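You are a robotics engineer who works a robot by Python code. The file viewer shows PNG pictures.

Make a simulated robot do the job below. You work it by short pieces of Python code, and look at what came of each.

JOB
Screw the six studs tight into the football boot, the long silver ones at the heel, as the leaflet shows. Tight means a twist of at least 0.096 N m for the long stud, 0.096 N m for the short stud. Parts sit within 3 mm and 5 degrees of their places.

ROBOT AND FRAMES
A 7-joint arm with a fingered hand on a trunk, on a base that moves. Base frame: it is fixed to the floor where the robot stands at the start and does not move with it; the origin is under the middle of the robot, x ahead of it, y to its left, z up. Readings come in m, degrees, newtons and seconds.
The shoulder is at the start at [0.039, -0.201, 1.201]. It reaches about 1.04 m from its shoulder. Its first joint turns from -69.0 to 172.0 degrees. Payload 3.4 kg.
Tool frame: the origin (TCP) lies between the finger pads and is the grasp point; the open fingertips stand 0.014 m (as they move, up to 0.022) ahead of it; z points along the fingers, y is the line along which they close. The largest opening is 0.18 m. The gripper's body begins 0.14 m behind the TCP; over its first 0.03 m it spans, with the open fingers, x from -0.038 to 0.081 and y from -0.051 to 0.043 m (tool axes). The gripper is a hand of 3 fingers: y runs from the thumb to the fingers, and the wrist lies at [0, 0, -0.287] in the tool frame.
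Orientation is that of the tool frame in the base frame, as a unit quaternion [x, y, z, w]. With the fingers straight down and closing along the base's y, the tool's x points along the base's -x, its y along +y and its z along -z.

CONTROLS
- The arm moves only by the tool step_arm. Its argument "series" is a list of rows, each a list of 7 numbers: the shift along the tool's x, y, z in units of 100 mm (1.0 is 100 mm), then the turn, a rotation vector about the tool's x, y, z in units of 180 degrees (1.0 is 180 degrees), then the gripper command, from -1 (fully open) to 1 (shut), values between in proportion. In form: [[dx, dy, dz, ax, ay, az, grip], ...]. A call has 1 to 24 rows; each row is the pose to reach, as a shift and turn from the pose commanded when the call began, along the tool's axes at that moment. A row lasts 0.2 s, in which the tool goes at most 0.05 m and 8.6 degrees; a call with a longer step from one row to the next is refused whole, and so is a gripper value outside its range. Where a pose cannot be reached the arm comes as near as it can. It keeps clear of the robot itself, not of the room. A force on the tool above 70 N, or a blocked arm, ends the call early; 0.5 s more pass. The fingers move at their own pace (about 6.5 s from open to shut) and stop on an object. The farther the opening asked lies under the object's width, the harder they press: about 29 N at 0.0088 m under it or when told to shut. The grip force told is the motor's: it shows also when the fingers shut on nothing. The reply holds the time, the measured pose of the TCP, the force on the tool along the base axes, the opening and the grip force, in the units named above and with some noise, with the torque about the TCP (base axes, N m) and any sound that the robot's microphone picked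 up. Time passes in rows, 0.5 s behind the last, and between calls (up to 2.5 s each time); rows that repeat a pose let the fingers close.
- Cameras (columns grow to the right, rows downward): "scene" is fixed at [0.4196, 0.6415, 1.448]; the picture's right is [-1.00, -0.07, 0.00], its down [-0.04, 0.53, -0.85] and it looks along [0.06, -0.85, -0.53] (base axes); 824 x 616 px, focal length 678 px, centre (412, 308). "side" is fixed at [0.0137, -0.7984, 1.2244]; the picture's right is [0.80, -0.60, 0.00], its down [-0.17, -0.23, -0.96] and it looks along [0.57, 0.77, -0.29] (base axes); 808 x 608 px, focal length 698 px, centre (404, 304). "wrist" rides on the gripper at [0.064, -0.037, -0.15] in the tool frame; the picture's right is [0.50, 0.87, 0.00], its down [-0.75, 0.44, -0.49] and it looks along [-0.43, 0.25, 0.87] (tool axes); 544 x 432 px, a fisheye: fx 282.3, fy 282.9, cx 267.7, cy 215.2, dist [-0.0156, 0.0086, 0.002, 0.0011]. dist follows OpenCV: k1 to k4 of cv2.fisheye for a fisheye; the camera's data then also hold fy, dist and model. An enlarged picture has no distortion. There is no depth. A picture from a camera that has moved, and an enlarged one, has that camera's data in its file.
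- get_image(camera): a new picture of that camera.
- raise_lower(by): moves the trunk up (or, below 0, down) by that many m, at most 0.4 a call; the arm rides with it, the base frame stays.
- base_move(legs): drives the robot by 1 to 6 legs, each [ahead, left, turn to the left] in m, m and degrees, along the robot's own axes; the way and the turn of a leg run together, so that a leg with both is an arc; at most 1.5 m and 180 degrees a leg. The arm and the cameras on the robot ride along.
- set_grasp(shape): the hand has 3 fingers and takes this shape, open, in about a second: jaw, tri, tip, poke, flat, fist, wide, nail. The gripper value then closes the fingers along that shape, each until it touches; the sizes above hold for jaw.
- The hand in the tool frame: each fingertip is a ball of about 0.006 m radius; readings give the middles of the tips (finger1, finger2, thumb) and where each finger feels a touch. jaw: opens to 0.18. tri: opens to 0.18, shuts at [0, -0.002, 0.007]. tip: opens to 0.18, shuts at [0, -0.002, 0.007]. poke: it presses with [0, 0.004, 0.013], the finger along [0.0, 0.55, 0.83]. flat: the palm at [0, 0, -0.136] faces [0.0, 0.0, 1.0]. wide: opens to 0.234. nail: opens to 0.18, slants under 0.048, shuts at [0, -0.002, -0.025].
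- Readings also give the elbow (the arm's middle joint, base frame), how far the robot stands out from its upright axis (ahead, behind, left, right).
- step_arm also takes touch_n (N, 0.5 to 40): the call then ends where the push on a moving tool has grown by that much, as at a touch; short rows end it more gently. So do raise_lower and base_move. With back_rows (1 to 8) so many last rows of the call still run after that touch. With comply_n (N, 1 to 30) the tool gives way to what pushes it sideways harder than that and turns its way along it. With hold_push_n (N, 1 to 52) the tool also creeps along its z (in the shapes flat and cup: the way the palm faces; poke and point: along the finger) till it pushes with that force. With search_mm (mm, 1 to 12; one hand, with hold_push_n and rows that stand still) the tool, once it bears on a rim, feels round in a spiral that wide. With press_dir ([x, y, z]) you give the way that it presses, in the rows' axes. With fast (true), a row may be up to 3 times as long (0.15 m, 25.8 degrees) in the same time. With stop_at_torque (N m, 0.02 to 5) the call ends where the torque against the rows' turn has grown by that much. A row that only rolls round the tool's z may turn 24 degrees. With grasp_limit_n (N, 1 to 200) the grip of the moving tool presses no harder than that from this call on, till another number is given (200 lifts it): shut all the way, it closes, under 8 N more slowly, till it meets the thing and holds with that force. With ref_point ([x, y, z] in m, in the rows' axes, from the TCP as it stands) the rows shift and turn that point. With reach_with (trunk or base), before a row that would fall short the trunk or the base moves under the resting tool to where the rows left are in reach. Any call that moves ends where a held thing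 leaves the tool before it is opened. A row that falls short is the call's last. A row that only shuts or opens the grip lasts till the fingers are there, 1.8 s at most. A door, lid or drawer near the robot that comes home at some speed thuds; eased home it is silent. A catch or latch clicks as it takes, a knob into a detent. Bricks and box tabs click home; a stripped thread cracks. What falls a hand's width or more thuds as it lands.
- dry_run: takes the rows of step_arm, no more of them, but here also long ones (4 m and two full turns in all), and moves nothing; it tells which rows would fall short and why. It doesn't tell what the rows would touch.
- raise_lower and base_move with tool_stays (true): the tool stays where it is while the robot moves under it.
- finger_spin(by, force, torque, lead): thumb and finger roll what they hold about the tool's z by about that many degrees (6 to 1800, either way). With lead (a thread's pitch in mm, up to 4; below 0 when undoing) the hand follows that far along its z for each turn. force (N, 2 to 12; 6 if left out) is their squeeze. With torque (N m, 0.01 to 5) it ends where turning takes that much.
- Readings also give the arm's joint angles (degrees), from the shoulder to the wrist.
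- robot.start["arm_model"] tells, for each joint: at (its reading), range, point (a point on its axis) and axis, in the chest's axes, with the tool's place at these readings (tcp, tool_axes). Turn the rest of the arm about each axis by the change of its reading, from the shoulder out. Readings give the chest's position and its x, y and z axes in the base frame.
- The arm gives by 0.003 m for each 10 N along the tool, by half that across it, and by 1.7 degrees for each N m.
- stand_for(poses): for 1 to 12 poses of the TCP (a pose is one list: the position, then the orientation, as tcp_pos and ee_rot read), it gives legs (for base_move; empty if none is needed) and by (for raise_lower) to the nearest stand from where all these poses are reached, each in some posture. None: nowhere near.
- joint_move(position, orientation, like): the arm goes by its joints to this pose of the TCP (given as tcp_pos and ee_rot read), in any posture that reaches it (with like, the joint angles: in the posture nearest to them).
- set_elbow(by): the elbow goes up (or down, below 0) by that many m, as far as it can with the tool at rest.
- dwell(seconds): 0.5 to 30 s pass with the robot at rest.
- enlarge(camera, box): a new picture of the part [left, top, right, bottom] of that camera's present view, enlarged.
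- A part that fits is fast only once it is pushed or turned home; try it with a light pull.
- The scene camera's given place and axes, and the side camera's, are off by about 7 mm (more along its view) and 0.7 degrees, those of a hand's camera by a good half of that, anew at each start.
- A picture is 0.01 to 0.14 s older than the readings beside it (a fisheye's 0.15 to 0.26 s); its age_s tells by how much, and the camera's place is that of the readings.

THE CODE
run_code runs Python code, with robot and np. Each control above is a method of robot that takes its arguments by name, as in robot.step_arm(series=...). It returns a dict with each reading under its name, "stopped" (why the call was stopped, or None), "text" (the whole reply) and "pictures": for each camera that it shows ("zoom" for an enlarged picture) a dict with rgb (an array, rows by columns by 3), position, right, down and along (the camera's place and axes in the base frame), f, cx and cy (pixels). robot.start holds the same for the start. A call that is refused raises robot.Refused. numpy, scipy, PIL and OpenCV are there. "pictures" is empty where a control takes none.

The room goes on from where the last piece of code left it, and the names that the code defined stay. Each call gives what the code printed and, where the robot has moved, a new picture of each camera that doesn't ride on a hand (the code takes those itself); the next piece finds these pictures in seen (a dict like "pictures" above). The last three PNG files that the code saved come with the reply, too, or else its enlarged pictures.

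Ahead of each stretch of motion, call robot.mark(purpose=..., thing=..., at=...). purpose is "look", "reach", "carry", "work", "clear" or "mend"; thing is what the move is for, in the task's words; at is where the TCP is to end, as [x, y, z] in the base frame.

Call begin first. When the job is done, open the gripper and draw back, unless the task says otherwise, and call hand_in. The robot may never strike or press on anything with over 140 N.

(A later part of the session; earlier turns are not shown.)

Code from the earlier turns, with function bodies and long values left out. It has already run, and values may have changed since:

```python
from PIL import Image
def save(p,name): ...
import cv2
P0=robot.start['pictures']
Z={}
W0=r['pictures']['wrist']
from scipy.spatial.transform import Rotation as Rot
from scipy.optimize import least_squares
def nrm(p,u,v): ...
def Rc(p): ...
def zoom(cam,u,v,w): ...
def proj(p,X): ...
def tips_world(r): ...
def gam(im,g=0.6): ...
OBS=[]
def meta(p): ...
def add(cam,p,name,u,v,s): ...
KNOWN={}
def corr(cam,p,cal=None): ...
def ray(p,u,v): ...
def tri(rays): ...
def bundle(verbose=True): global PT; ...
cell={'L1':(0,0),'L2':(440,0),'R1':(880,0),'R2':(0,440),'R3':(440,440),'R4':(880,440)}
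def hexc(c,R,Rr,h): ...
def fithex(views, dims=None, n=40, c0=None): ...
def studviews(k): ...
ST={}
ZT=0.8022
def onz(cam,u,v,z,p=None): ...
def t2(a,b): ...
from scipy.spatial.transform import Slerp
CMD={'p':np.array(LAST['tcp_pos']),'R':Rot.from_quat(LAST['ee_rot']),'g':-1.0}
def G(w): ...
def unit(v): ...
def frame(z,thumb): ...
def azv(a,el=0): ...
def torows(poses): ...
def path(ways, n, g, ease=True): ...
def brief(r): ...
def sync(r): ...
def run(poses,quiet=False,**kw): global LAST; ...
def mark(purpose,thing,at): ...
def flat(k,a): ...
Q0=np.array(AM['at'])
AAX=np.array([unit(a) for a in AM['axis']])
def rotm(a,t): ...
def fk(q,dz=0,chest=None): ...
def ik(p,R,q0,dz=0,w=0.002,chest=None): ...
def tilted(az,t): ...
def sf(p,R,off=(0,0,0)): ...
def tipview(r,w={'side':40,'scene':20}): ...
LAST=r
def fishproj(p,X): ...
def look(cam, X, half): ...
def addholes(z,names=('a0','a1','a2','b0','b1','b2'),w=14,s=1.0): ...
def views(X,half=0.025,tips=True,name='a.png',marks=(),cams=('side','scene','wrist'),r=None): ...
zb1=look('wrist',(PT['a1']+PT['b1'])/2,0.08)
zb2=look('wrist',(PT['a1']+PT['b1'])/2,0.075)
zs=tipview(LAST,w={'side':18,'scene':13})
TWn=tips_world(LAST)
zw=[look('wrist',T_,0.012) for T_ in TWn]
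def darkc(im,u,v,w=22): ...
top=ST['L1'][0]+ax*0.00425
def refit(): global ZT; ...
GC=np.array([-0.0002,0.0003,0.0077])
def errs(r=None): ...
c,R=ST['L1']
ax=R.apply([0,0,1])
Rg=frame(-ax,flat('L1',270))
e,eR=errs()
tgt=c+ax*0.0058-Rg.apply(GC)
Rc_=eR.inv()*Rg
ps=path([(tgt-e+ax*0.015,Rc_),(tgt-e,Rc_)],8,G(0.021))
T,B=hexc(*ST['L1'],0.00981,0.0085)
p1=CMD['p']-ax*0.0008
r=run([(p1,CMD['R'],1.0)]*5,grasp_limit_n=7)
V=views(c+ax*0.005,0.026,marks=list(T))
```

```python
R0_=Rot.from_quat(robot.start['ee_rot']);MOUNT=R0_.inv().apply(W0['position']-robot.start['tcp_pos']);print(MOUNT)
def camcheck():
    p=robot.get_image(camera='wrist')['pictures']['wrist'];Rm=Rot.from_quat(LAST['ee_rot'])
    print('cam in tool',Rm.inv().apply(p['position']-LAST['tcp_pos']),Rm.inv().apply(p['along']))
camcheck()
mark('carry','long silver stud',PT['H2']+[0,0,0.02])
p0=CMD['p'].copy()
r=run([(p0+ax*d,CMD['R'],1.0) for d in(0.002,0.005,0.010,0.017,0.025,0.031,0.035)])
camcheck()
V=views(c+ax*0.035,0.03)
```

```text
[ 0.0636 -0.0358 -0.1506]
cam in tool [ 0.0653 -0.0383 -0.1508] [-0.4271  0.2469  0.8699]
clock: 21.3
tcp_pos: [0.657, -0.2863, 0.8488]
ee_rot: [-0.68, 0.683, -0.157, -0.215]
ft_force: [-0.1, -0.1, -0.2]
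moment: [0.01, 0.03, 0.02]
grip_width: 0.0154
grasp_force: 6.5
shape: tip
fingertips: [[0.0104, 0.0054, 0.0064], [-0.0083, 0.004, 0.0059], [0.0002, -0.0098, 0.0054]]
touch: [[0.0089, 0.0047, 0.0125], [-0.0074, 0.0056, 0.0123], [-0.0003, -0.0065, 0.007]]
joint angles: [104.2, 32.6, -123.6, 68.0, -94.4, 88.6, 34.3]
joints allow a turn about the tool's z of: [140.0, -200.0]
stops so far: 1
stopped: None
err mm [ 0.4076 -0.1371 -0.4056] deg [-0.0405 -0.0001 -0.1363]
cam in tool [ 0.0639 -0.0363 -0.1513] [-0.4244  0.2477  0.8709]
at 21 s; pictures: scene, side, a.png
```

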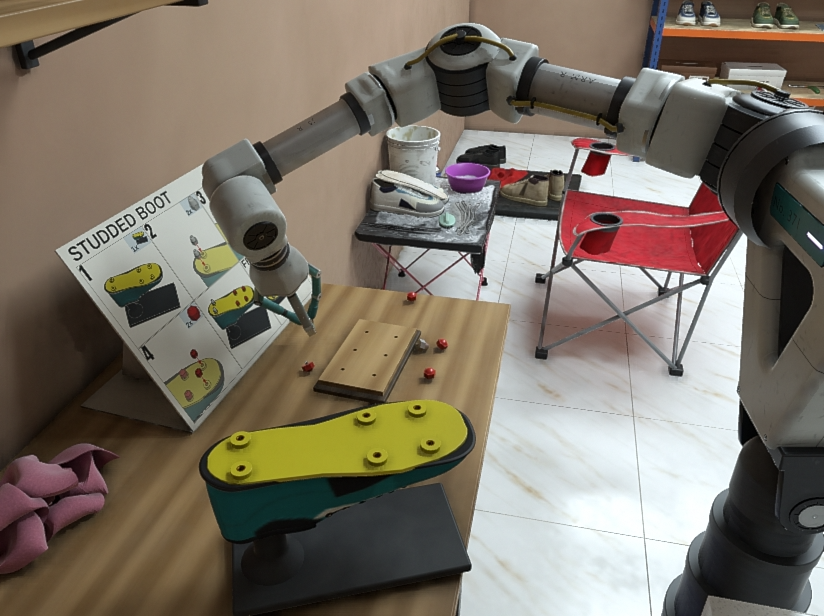

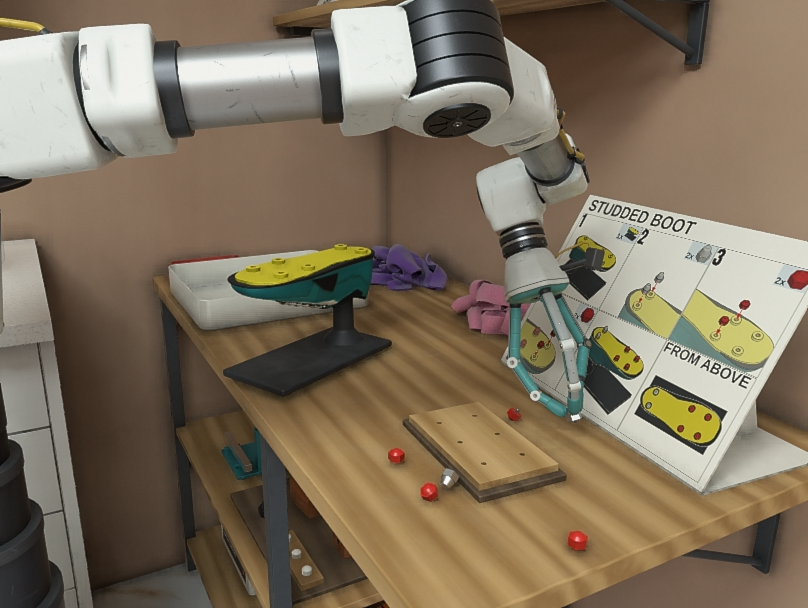

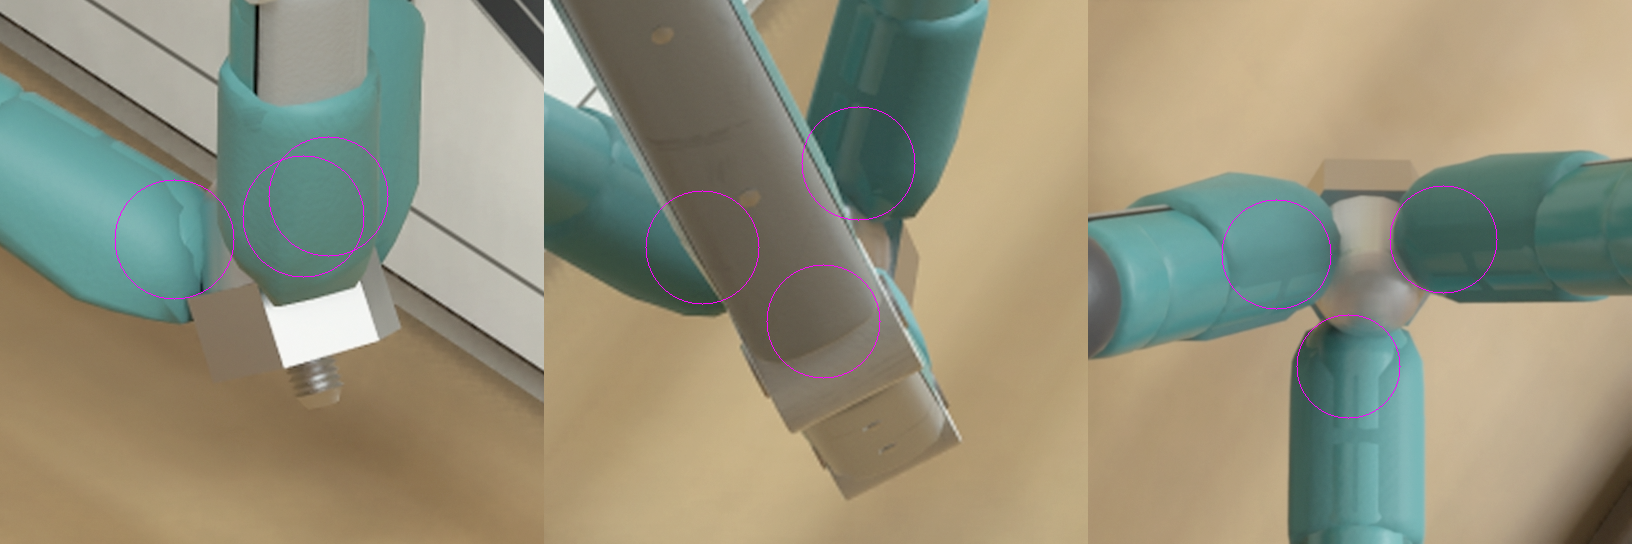

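```python
Rv=frame([0,0,-1],azv(-64))
tg=PT['H2']+[0,0,0.034]
mark('carry','long silver stud',PT['H2']+[0,0,0.024])
Rmid=Slerp([0,1],Rot.concatenate([CMD['R'],Rv]))(0.5)
ps=path([(np.array([0.64,-0.16,1.0]),Rmid),(tg+[0.003,-0.06,0.045],Rv),(tg,Rv)],22,1.0)
print(robot.dry_run(series=torows(ps))['text'])
r=run(ps)
camcheck()
V=views(PT['H2']+[0,0,0.014],0.024,marks=[PT['H2']],tips=False)
```

```text
every row is in reach
fingertips at the last pose, as now bent (base frame): [[0.604, 0.18, 1.003], [0.621, 0.187, 1.003], [0.62, 0.17, 1.004]]
clock: 25.7
tcp_pos: [0.6248, 0.0273, 1.0262]
ee_rot: [-0.307, 0.95, -0.025, -0.048]
ft_force: [-0.2, 0.7, -0.1]
moment: [0.02, 0.0, 0.0]
grip_width: 0.0155
grasp_force: 7.5
shape: tip
fingertips: [[0.0104, 0.0054, 0.0064], [-0.009, 0.0041, 0.0059], [0.0002, -0.0098, 0.0054]]
touch: [[0.0069, 0.0028, 0.007], [-0.0049, 0.0037, 0.0071], [-0.0003, -0.0056, 0.0067]]
joint angles: [113.9, 19.1, -107.5, 69.7, -68.7, 93.1, 101.3]
joints allow a turn about the tool's z of: [70.0, -270.0]
the forearm leant on something, up to 63 N
hardest press of base, trunk or arm so far: 53 N
stops so far: 2
stopped in row 16: the arm was blocked; the commanded pose is now the measured one
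stopped: stopped in row 16: the arm was blocked; the commanded pose is now the measured one
err mm [   9.5326 -152.1516   17.5369] deg [-4.0362  4.7238  9.8077]
cam in tool [ 0.0643 -0.0343 -0.1497] [-0.4279  0.2457  0.8699]
at 26 s; hardest press of base, trunk or arm so far: 53 N; pictures: scene, side, a.png
```

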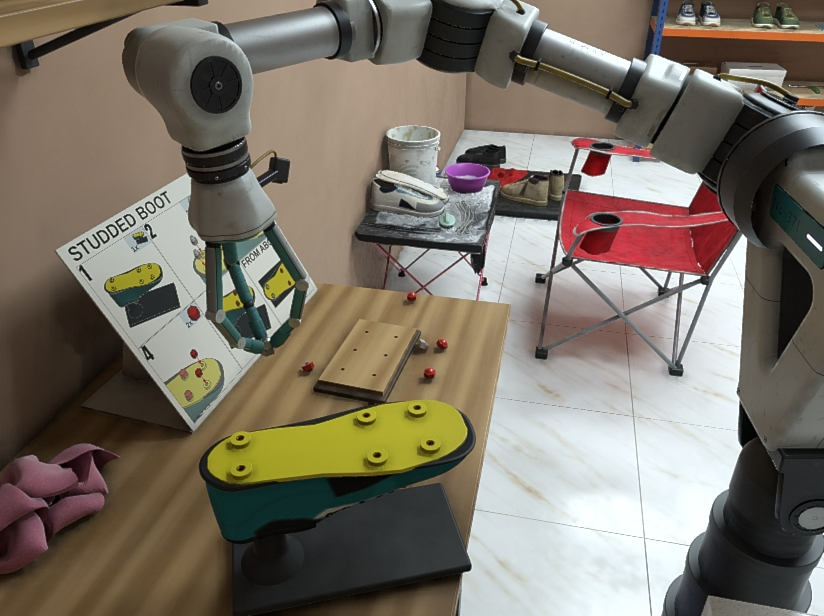

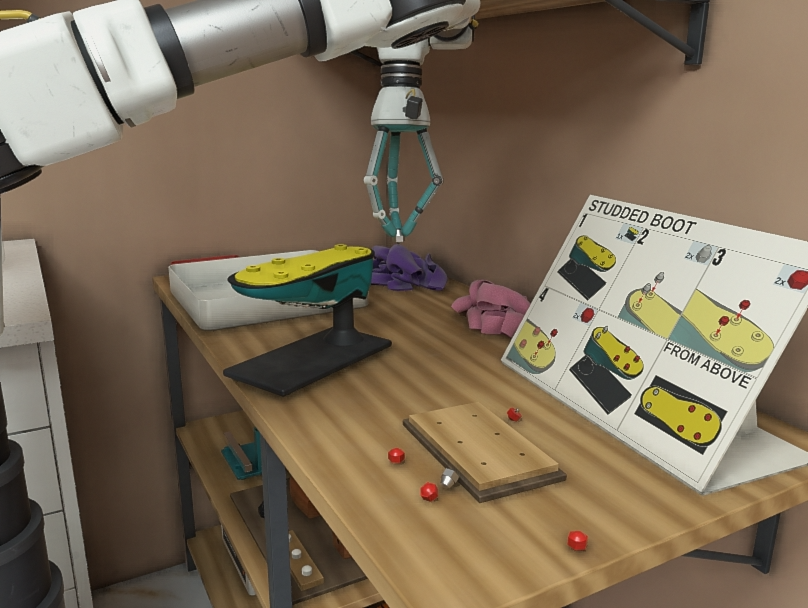

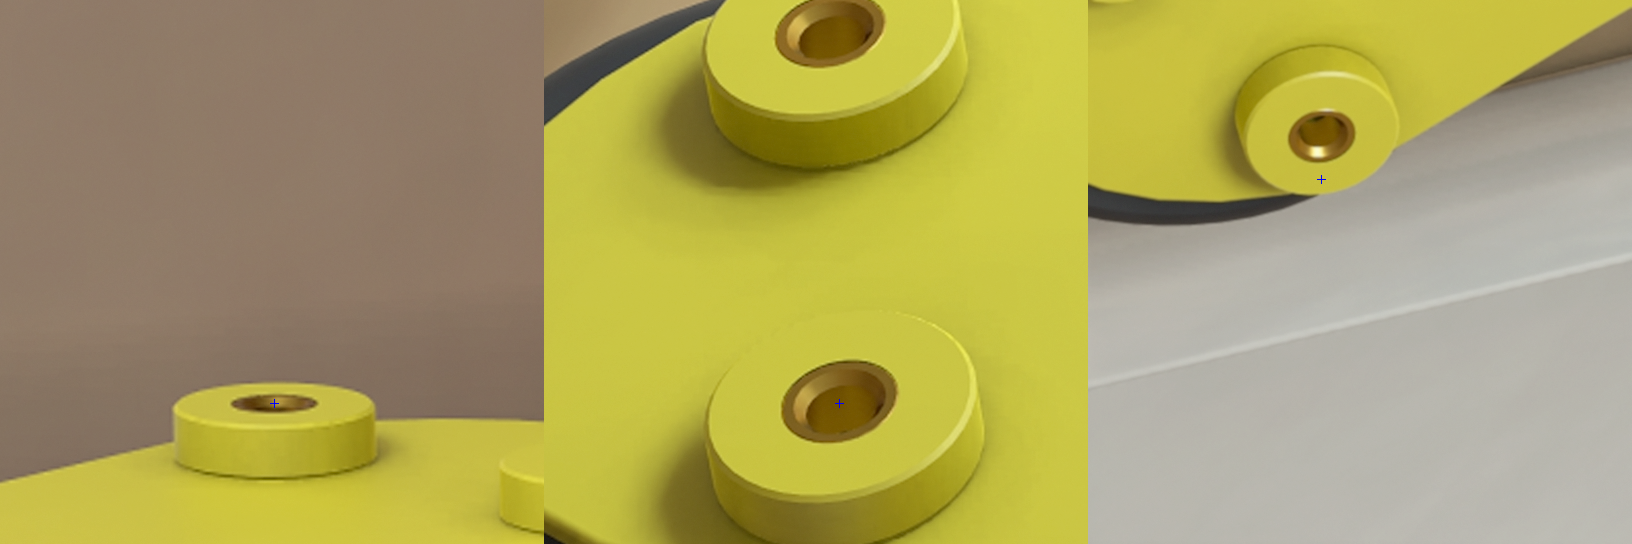

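```python
print(LAST['text'])
za=robot.enlarge(camera='scene',box=[0,0,360,270])['pictures']['zoom'];save(za,'a.png')
zb=robot.enlarge(camera='side',box=[260,0,520,196])['pictures']['zoom'];save(zb,'b.png')
a=Image.fromarray(gam(P0['scene']['rgb'][0:100,0:260])).resize((1300,500),Image.BICUBIC)
b=Image.fromarray(gam(P0['side']['rgb'][0:90,260:760])).resize((1500,270),Image.BICUBIC)
im=Image.new('RGB',(1500,770));im.paste(a,(0,0));im.paste(b,(0,500));im.save('c.png')
print(fk(np.array(LAST['joint angles'])))
```

```text
clock: 25.7
tcp_pos: [0.6248, 0.0273, 1.0262]
ee_rot: [-0.307, 0.95, -0.025, -0.048]
ft_force: [-0.2, 0.7, -0.1]
moment: [0.02, 0.0, 0.0]
grip_width: 0.0155
grasp_force: 7.5
shape: tip
fingertips: [[0.0104, 0.0054, 0.0064], [-0.009, 0.0041, 0.0059], [0.0002, -0.0098, 0.0054]]
touch: [[0.0069, 0.0028, 0.007], [-0.0049, 0.0037, 0.0071], [-0.0003, -0.0056, 0.0067]]
joint angles: [113.9, 19.1, -107.5, 69.7, -68.7, 93.1, 101.3]
elbow: [0.4247, -0.2325, 1.3199]
joints allow a turn about the tool's z of: [70.0, -270.0]
the forearm leant on something, up to 63 N
trunk travel left (down, up): [-0.308, 0.235]
robot x, y, heading: [0.0297, 0.066, -0.3]
stands out: [0.711, 0.284, 0.26, 0.384]
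chest position: [0.0553, 0.0623, 1.2017]
chest axes: [[0.9976, -0.0006, -0.0694], [0.0008, 1.0, 0.0028], [0.0694, -0.0028, 0.9976]]
hardest press of base, trunk or arm so far: 53 N
stops so far: 2
stopped in row 16: the arm was blocked; the commanded pose is now the measured one
(array([0.6222, 0.0327, 1.0271]), array([[-0.8077, -0.5853, -0.0714],
       [-0.5801,  0.8104, -0.0821],
       [ 0.1059, -0.0249, -0.9941]]), array([[ 0.0731, -0.0568,  1.2013],
       [ 0.0731, -0.1317,  1.2016],
       [ 0.1756, -0.1695,  1.239 ],
       [ 0.4275, -0.2287,  1.3206],
       [ 0.527 , -0.1655,  1.3261],
       [ 0.6427,  0.0563,  1.3126],
       [ 0.6388,  0.0518,  1.2579]]))
at 26 s; hardest press of base, trunk or arm so far: 53 N; pictures: a.png, b.png, c.png
```

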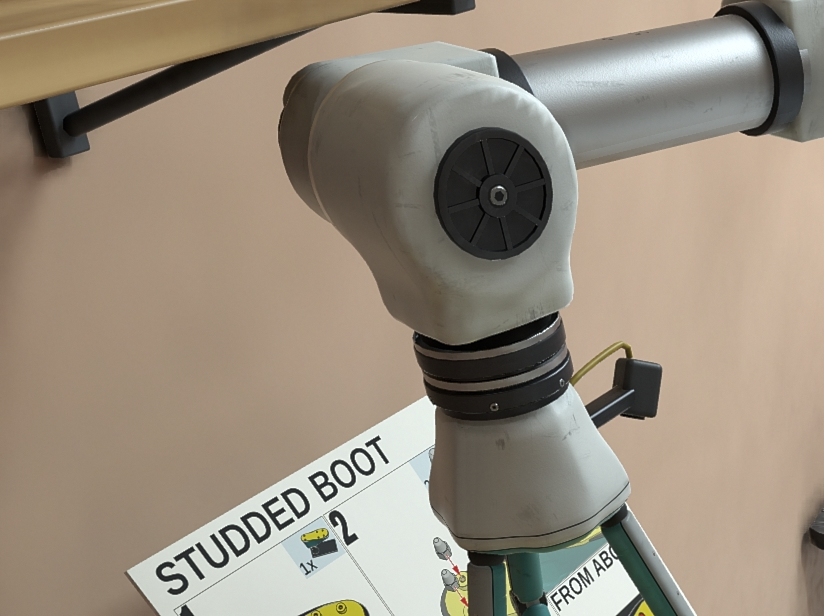

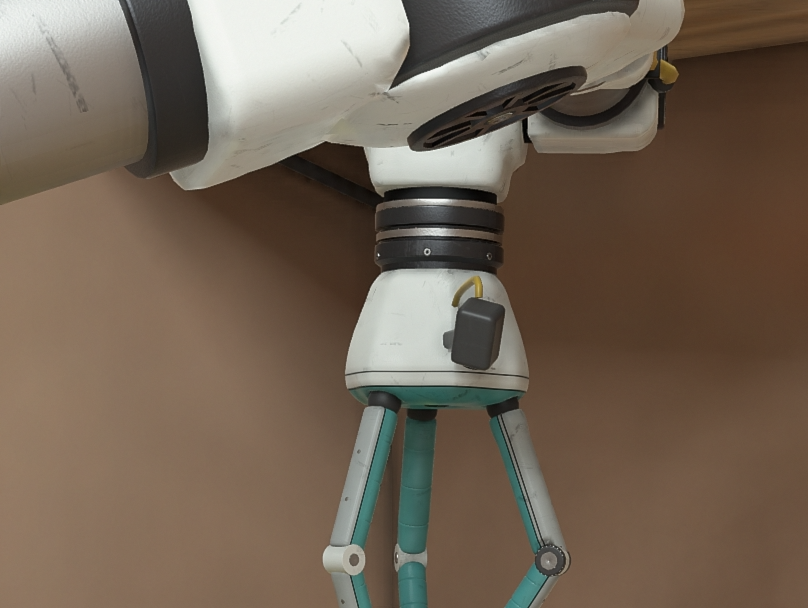

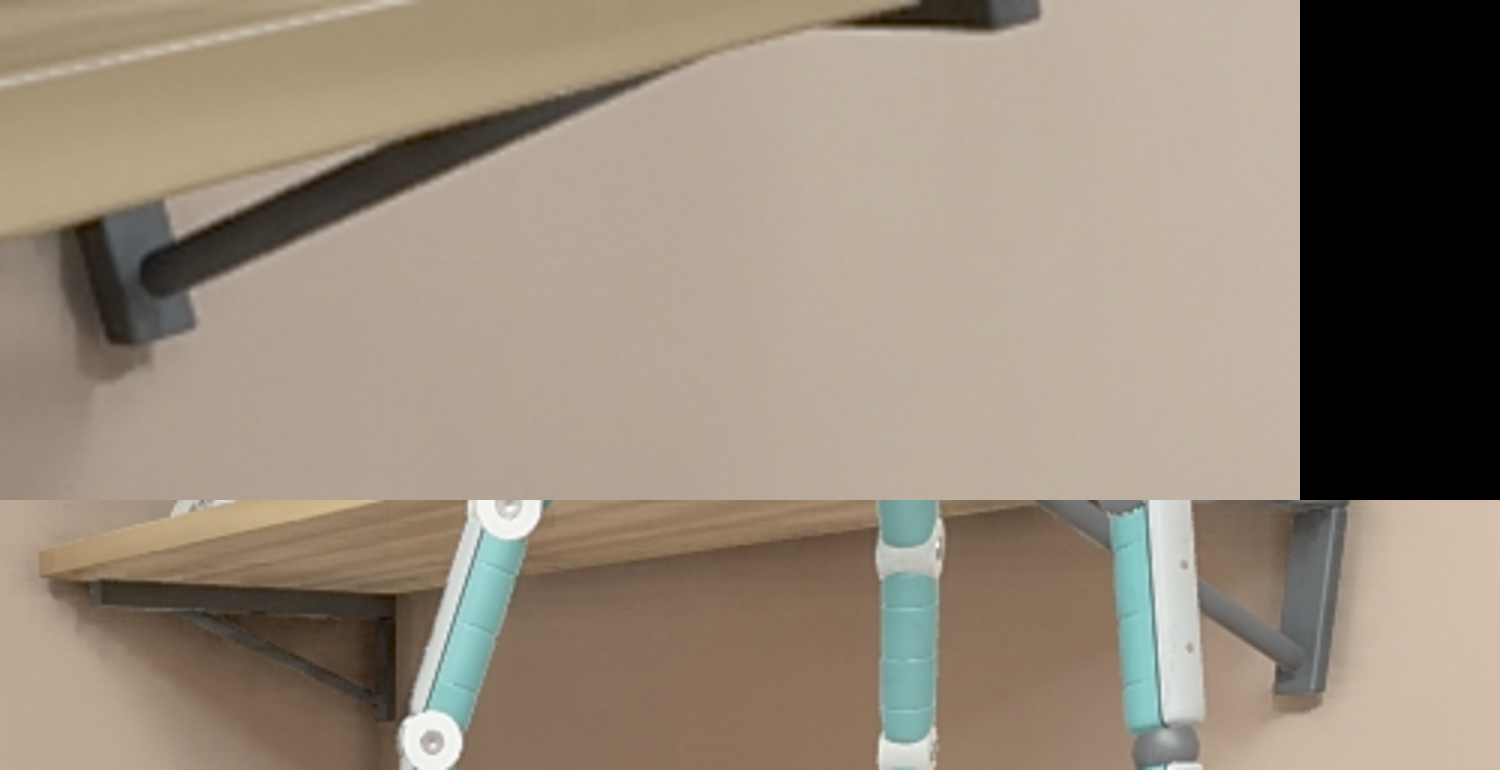

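```python
def plane(cam,a,b,p=None):
    pc=corr(cam,p or P0[cam]);o,d1=ray(pc,*a);_,d2=ray(pc,*b);n=unit(np.cross(d1,d2));return n,n@o
n1,d1=plane('scene',(0,47.5),(185,0));n2,d2=plane('side',(274,26),(387,0))
for y in(-0.25,-0.17,0,0.06,0.14,0.18,0.8):
    print(np.linalg.solve(np.array([n1,n2,[0,1,0]]),[d1,d2,y]))
for z_ in(1.34,1.35,1.36):print('bracket tip',onz('scene',198,6,z_),onz('scene',208,4,z_))
Rm=Rot.from_quat(LAST['ee_rot']);wc=np.array(LAST['tcp_pos'])+Rm.apply([0,0,-0.287]);print('wrist',wc)
def axes(q):
    R=np.array(LAST['chest axes']).T.copy();A=[]
    for i in range(7):
        A.append(R@AAX[i]);R=R@rotm(AAX[i],np.radians(q[i]-Q0[i]))
    return np.array(A)
A=axes(np.array(LAST['joint angles']));print(A)
im=za['rgb'].copy();pc=corr('scene',za)
u=A[4];w_=np.cross(A[5],u)
for off,rad,col in[(0,0.05,(255,0,0)),(-0.045,0.05,(0,255,0)),(-0.09,0.04,(0,0,255))]:
    pts=[wc+A[5]*off+rad*(np.cos(t)*u+np.sin(t)*w_) for t in np.linspace(0,6.3,40)]
    cv2.polylines(im,[proj(pc,np.array(pts)).astype(np.int32)],True,col,1)
Image.fromarray(im).save('a.png')
```

```text
[ 0.6544 -0.25    1.3627]
[ 0.6667 -0.17    1.3627]
[0.6928 0.     1.3629]
[0.702 0.06  1.363]
[0.7143 0.14   1.363 ]
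[0.7205 0.18   1.3631]
[0.8158 0.8    1.3637]
bracket tip [ 0.7218 -0.1818  1.34  ] [ 0.7158 -0.1991  1.34  ]
bracket tip [ 0.6944 -0.1067  1.35  ] [ 0.6889 -0.1225  1.35  ]
bracket tip [ 0.6669 -0.0316  1.36  ] [ 0.662  -0.0458  1.36  ]
wrist [0.6466 0.0494 1.3115]
[[-0.0008 -1.      0.003 ]
 [ 0.3423 -0.0032 -0.9396]
 [ 0.8876 -0.327   0.3244]
 [-0.2338  0.2871  0.929 ]
 [ 0.6802  0.731  -0.0548]
 [-0.7322  0.681  -0.0036]
 [-0.0714 -0.0821 -0.9941]]
at 26 s; hardest press of base, trunk or arm so far: 53 N; pictures: a.png
```

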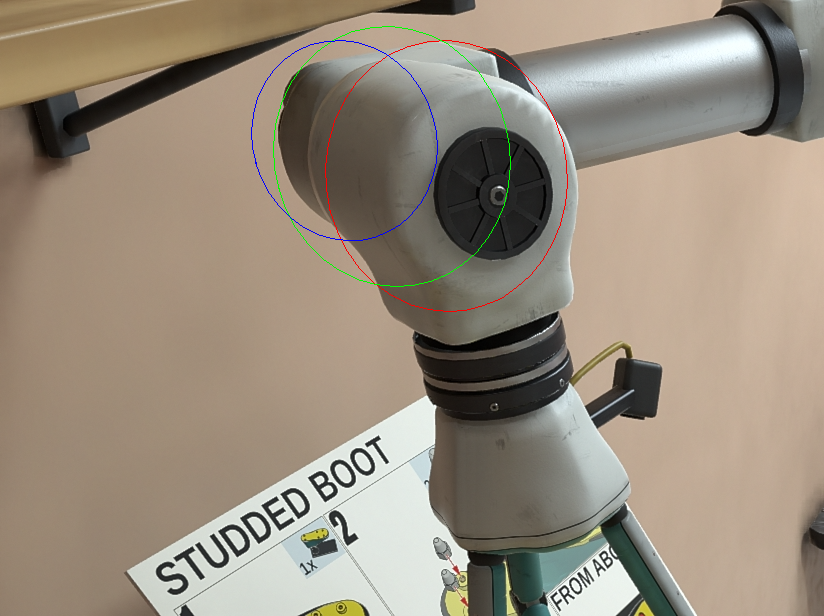

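```python
def shelf_clear(poses):
    # margin of a bounding disc round the wrist to the shelf and its bracket
    m=[]
    for p,R_,g in poses:
        w=p+R_.apply([0,0,-0.287]);dx=(0.693+0.153*w[1])-(w[0]+0.105)
        zb_=1.34 if -0.3<w[1]<-0.03 else 1.363
        m.append(max(dx,zb_-(w[2]+0.048)))
    return np.round(np.array(m)*1000)
mark('mend','long silver stud',PT['H2']+[0,0,0.034])
ps=path([(np.array([0.612,0.09,1.016]),Rv),(tg+[-0.002,-0.02,0.005],Rv),(tg,Rv)],12,1.0)
print(shelf_clear(ps))
r=run(ps)
camcheck()
V=views(PT['H2']+[0,0,0.014],0.024,marks=[PT['H2']],tips=False)
```

```text
[ 5.  6.  8. 10. 12. 13. 13. 13. 14. 16. 18. 19.]
clock: 29.5
tcp_pos: [0.6151, 0.181, 1.0056]
ee_rot: [-0.227, 0.974, 0.0, 0.002]
ft_force: [0.1, 0.1, 0.8]
moment: [-0.02, 0.01, -0.02]
grip_width: 0.0141
grasp_force: 7.0
shape: tip
fingertips: [[0.0104, 0.0054, 0.0064], [-0.009, 0.002, 0.0062], [0.0003, -0.0102, 0.0064]]
touch: [[0.0076, 0.0029, 0.0079], [-0.0053, 0.0022, 0.008], [0.0003, -0.0064, 0.0075]]
joint angles: [111.4, 4.4, -105.3, 63.9, -68.5, 85.6, 120.0]
joints allow a turn about the tool's z of: [70.0, -290.0]
hardest press of base, trunk or arm so far: 53 N
stops so far: 2
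stopped: None
err mm [-0.1674  1.5484 -3.0631] deg [ 0.0515 -0.2233  0.2383]
cam in tool [ 0.064  -0.0357 -0.1518] [-0.4289  0.2464  0.8692]
at 30 s; hardest press of base, trunk or arm so far: 53 N; pictures: scene, side, a.png
```

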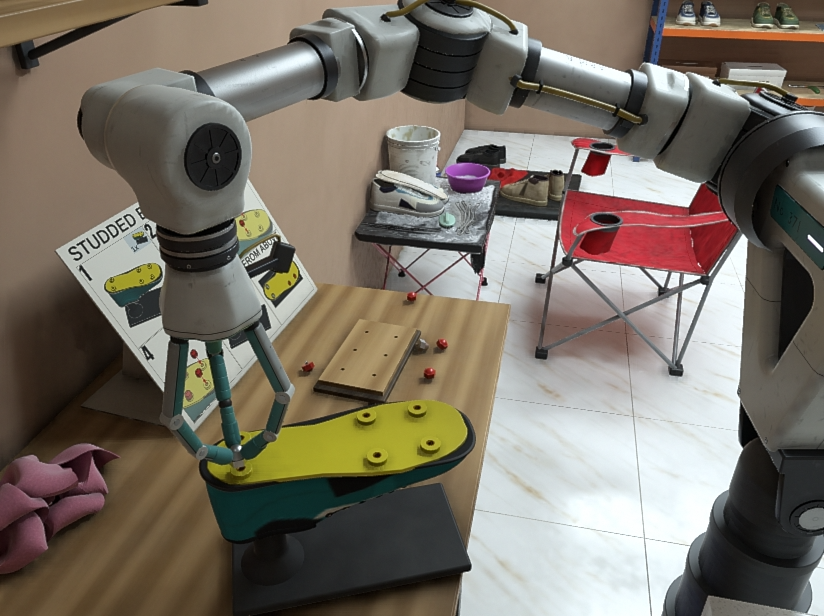

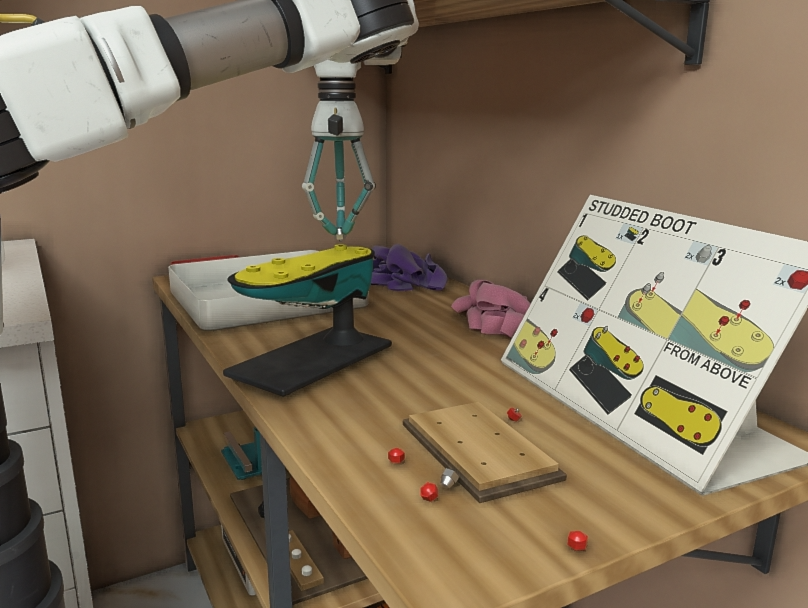

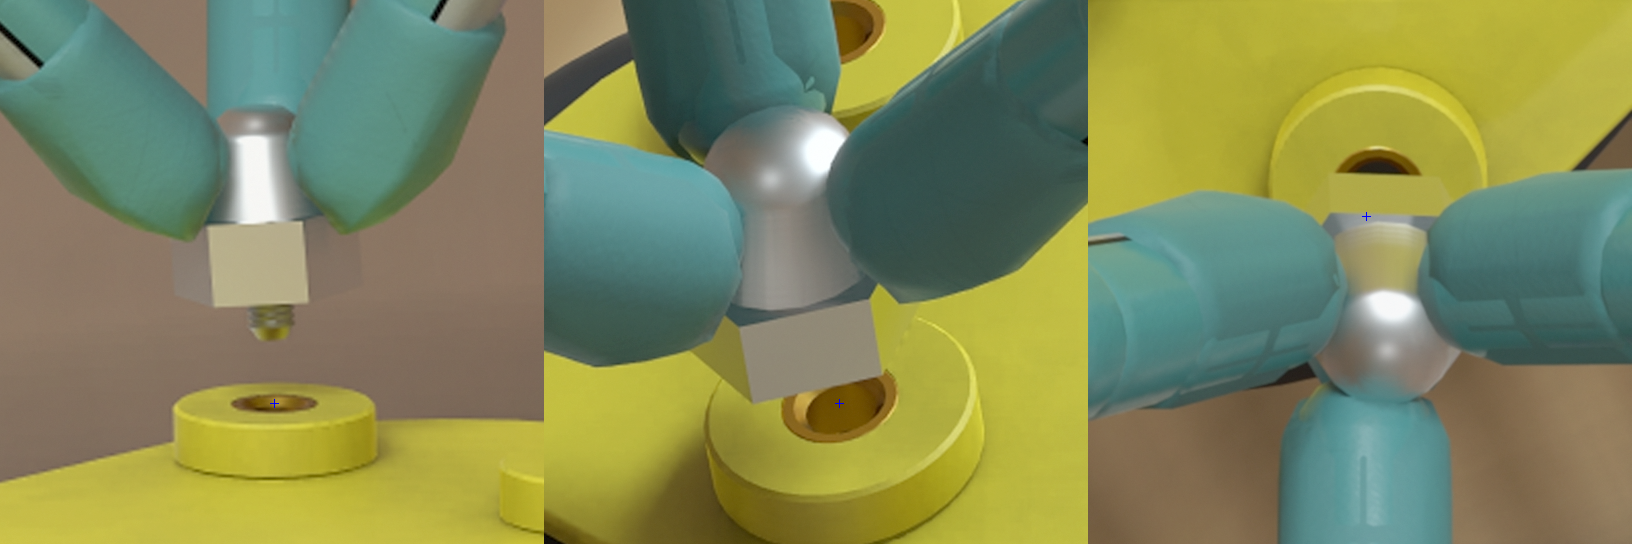

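```python
def fitV(V,picks,n=12):
    vs=[]
    for cam,(t,b) in picks.items():
        o=np.array([544*list(V).index(cam),0])-.5
        vs.append((corr(cam,V[cam]),np.array(t).reshape(-1,2)-o,np.array(b).reshape(-1,2)-o))
    c_,R_,_,e=fithex(vs,dims=(0.009815,0.0085),n=n);a=R_.apply([0,0,1])
    print('centre',c_,'axis',a,'tilt %.1f az %.1f rms %.2f'%(np.degrees(np.arccos(a[2])),np.degrees(np.arctan2(a[1],a[0])),e))
    Rm=Rot.from_quat(LAST['ee_rot']);print('in tool',Rm.inv().apply(c_-LAST['tcp_pos'])*1000,Rm.inv().apply(a))
    return c_,R_,a
cs,Rs,a_=fitV(V,{'side':([(208,224),(304,222)],[(174,294),(213,306),(308,303),(361,287)]),'scene':([(738,326),(869,299)],[(752,403),(882,374),(688,344)])})
pin=cs-a_*0.00925;print('pin - socket',(pin-PT['H2'])*1000, proj(corr('side',V['side']),pin))
```

```text
centre [0.6167 0.1849 0.9906] axis [ 0.0324 -0.1532  0.9877] tilt 9.0 az -78.1 rms 11.52
in tool [-3.068   2.7895 15.0212] [ 0.0349 -0.1526 -0.9877]
pin - socket [1.1104 6.8376 6.7894] [[247.2874 327.724 ]]
at 30 s; hardest press of base, trunk or arm so far: 53 N; pictures: none, as the robot has not moved
```

```python
def fithex2(views,a0,c0):
    def f(x,R0):
        T,B=hexc(x[:3],Rot.from_rotvec(x[3:6])*R0,0.009815,0.0085);res=[]
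        for p,t,b in views:
            for M,o in((T,t),(B,b)):
                q=proj(p,M)
                for u in o:
                    d=q-u;res+=list(d[np.argmin((d**2).sum(1))])
        return np.array(res)
    best=None
    for an in range(0,60,10):
        R0=frame(a0,[1,0.1,0.2])*Rot.from_rotvec([0,0,np.radians(an)])
        s=least_squares(f,np.r_[c0,0,0,0],x_scale=[.001]*3+[.1]*3,args=(R0,))
        if best is None or s.cost<best[0].cost:best=(s,R0)
    s,R0=best;return s.x[:3],Rot.from_rotvec(s.x[3:])*R0,np.sqrt(np.mean(s.fun**2))
def fitV(V,picks,a0,c0):
    vs=[]
    for cam,(t,b) in picks.items():
        o=np.array([544*list(V).index(cam),0])-.5
        vs.append((corr(cam,V[cam]),np.array(t).reshape(-1,2)-o,np.array(b).reshape(-1,2)-o))
    c_,R_,e=fithex2(vs,a0,c0);a=R_.apply([0,0,1])
    print('centre',c_,'axis',a,'tilt %.1f az %.1f rms %.2f'%(np.degrees(np.arccos(a[2])),np.degrees(np.arctan2(a[1],a[0])),e))
    Rm=Rot.from_quat(LAST['ee_rot']);print('in tool',Rm.inv().apply(c_-LAST['tcp_pos'])*1000,Rm.inv().apply(a))
    return c_,R_,a
def overlay(V,c_,R_,name='b.png'):
    ims=[];T,B=hexc(c_,R_,0.009815,0.0085)
    for cam,z in V.items():
        pc=corr(cam,z);im=gam(z['rgb'],0.75)
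        for M,col in((T,(0,0,255)),(B,(0,255,0)),([c_-R_.apply([0,0,0.00925])],(255,0,255))):
            for q in proj(pc,np.array(M)): cv2.drawMarker(im,(int(q[0]),int(q[1])),col,0,8)
        ims.append(im)
    Image.fromarray(np.hstack(ims)).save(name)
cs,Rs,a_=fitV(V,{'side':([(208,224),(304,222)],[(174,294),(213,306),(308,303),(361,287)]),'scene':([(738,326),(869,299)],[(752,403),(882,374),(688,344)])},[0,0,1],PT['H2']+[0,0,0.015])
pin=cs-a_*0.00925;print('pin - socket',(pin-PT['H2'])*1000);overlay(V,cs,Rs)
```

```text
centre [0.6158 0.1813 0.9904] axis [0.0092 0.0629 0.998 ] tilt 3.6 az 81.7 rms 2.45
in tool [-0.7108 -0.027  15.2226] [-0.0399  0.0514 -0.9979]
pin - socket [0.4567 1.2708 6.486 ]
at 30 s; hardest press of base, trunk or arm so far: 53 N; pictures: b.png
```

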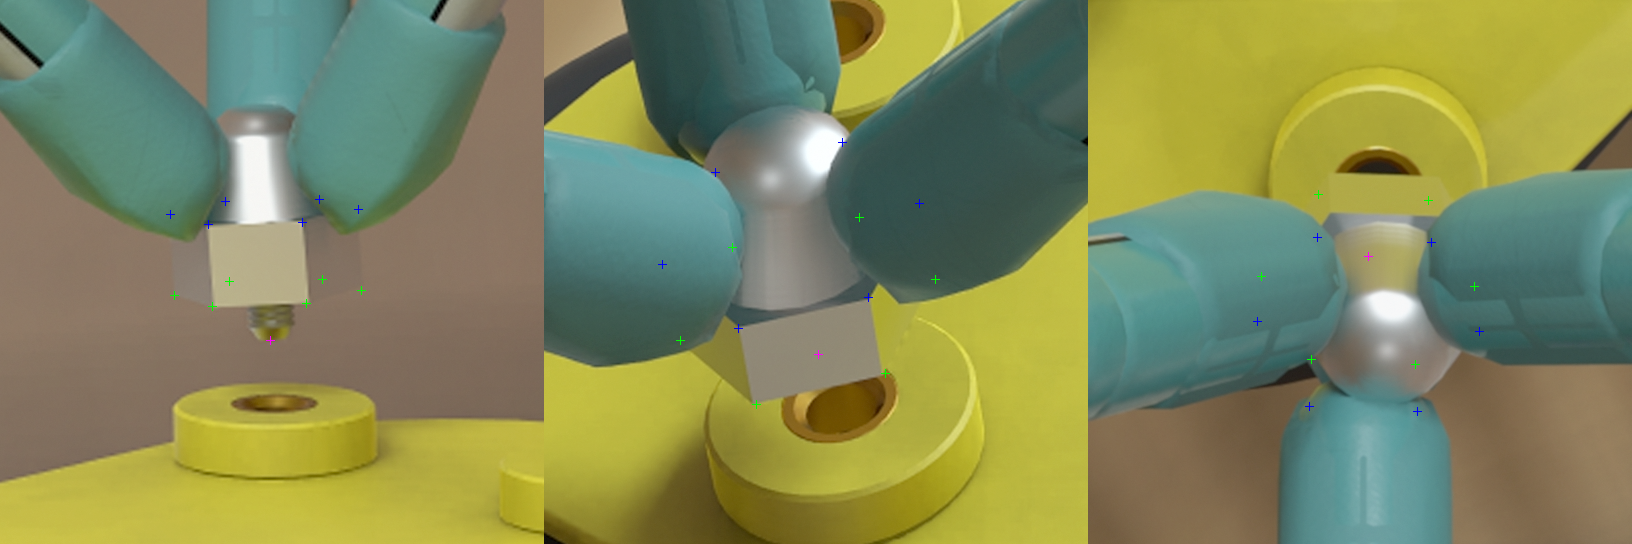

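```python
cs,Rs,a_=fitV(V,{'side':([(208,224),(304,222)],[(174,294),(213,306),(308,303),(361,287)]),'scene':([(738,326),(869,299)],[(752,403),(882,374)])},[0,0,1],PT['H2']+[0,0,0.015])
pin=cs-a_*0.00925;print('pin - socket',(pin-PT['H2'])*1000)
def align(a,b=(0,0,1)):
    v=np.cross(a,b);s=np.linalg.norm(v);return Rot.from_rotvec(v/max(s,1e-9)*np.arctan2(s,np.dot(a,b)))
def Rz(d): return Rot.from_rotvec([0,0,np.radians(d)])
def about(pin,goal,dR,yaw,n,g):
    out=[]
    for i in range(1,n+1):
        t=i/n;t=0.5*t+0.5*(3*t*t-2*t**3)
        D=Rz(yaw*t)*Rot.from_rotvec(dR.as_rotvec()*t)
        out.append((pin+(goal-pin)*t+D.apply(CMD['p']-pin),D*CMD['R'],g))
    return out
mark('carry','long silver stud',PT['H2']+[0,0,0.023])
ps=about(pin,PT['H2']+[0,0,0.003],align(a_),120,18,1.0)
print(shelf_clear(ps))
r=run(ps);camcheck()
V=views(PT['H2']+[0,0,0.012],0.022,marks=[PT['H2']],tips=False)
```

```text
centre [0.6159 0.1815 0.9905] axis [-0.0169  0.0492  0.9986] tilt 3.0 az 108.9 rms 0.72
in tool [-0.8991  0.1041 15.0636] [-0.0105  0.0507 -0.9987]
pin - socket [0.808  1.5974 6.6394]
[23. 23. 23. 23. 23. 24. 24. 24. 24. 25. 25. 25. 25. 26. 26. 26. 26. 26.]
clock: 33.7
tcp_pos: [0.6151, 0.1785, 1.0041]
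ee_rot: [0.956, -0.292, -0.012, 0.023]
ft_force: [0.5, -0.1, -1.0]
moment: [0.02, -0.02, -0.01]
grip_width: 0.0136
grasp_force: 7.6
shape: tip
fingertips: [[0.0104, 0.0054, 0.0064], [-0.0092, 0.0042, 0.0063], [0.0003, -0.0102, 0.0064]]
touch: [[0.0067, 0.0028, 0.0069], [-0.0051, 0.0022, 0.0075], [0.0004, -0.0066, 0.0068]]
joint angles: [106.9, 2.7, -98.3, 59.0, -74.6, 93.2, -0.7]
joints allow a turn about the tool's z of: [180.0, -170.0]
hardest press of base, trunk or arm so far: 53 N
stops so far: 2
stopped: None
err mm [-1.5287 -1.0854  2.1583] deg [-0.044  -0.039  -0.2003]
cam in tool [ 0.0626 -0.0383 -0.1496] [-0.4286  0.2449  0.8696]
at 34 s; hardest press of base, trunk or arm so far: 53 N; pictures: scene, side, a.png
```

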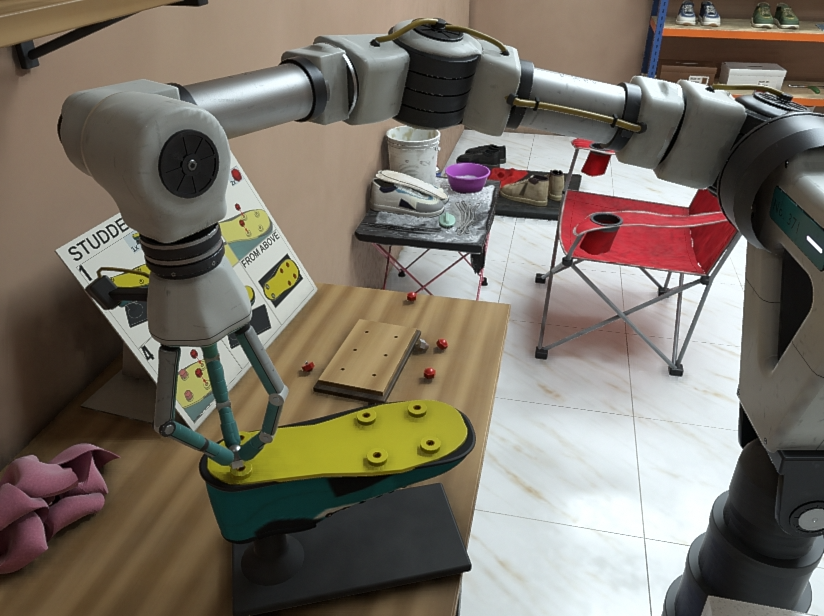

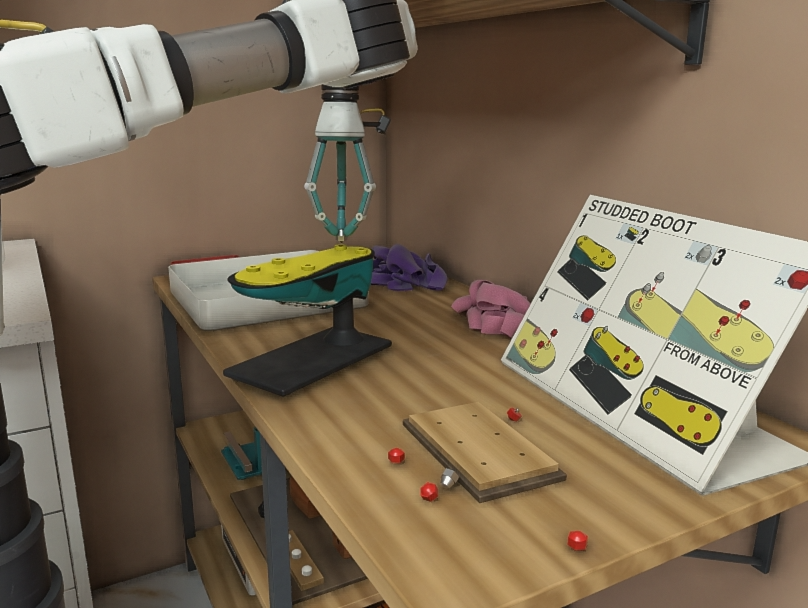

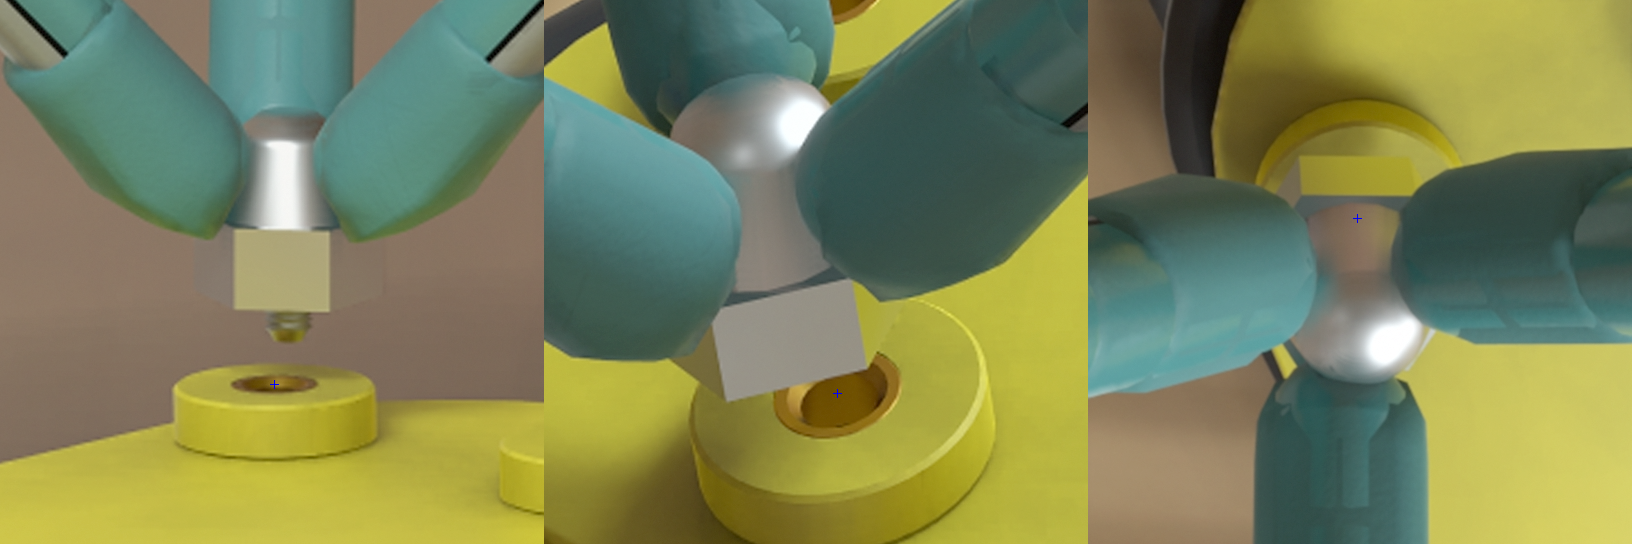

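```python
cs,Rs,a_=fitV(V,{'side':([(234,230),(330,231)],[(195,293),(234,310),(330,311),(384,296)]),'scene':([(710,311),(852,279)],[(726,402),(868,369)])},[0,0,1],PT['H2']+[0,0,0.013])
pin=cs-a_*0.00925;d=PT['H2']-pin;print('pin - socket',-d*1000)
def rel(ds,g=None,**kw):
    g=CMD['g'] if g is None else g
    return run([(CMD['p']+np.array(x),CMD['R'],g) for x in ds],**kw)
if np.linalg.norm(d[:2])<0.003:
    mark('work','long silver stud',CMD['p']+d-[0,0,0.002])
    r=rel([[d[0],d[1],d[2]*0.3],[d[0],d[1],d[2]*0.65],d,d-[0,0,0.001],d-[0,0,0.002],d-[0,0,0.002],d-[0,0,0.002]],touch_n=4)
    V=views(PT['H2']+[0,0,0.010],0.022,marks=[PT['H2']],tips=False)
```

```text
centre [0.6178 0.1801 0.9881] axis [ 0.0073 -0.0108  0.9999] tilt 0.7 az -55.7 rms 0.61
in tool [ 1.5359 -3.6539 15.8367] [ 0.0026  0.0558 -0.9984]
pin - socket [2.5003 0.7311 4.1714]
clock: 35.5
tcp_pos: [0.613, 0.1773, 0.9976]
ee_rot: [0.956, -0.291, -0.011, 0.023]
ft_force: [-0.1, -0.7, 0.7]
mean force: [-0.48, 0.06, -0.31]
moment: [0.02, -0.01, -0.03]
grip_width: 0.0154
grasp_force: 5.3
shape: tip
fingertips: [[0.0113, 0.0049, 0.0071], [-0.0092, 0.0042, 0.0063], [0.0005, -0.009, 0.0051]]
touch: [[0.0068, 0.003, 0.0076], [-0.0043, 0.002, 0.007], [0.0001, -0.0059, 0.0081]]
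joint angles: [106.5, 3.0, -98.4, 60.0, -74.9, 92.7, -0.1]
joints allow a turn about the tool's z of: [190.0, -170.0]
hardest press of base, trunk or arm so far: 53 N
stops so far: 2
stopped: None
err mm [-1.1284 -1.5543  1.8297] deg [-0.0758 -0.1461 -0.0881]
at 36 s; hardest press of base, trunk or arm so far: 53 N; pictures: scene, side, a.png
```

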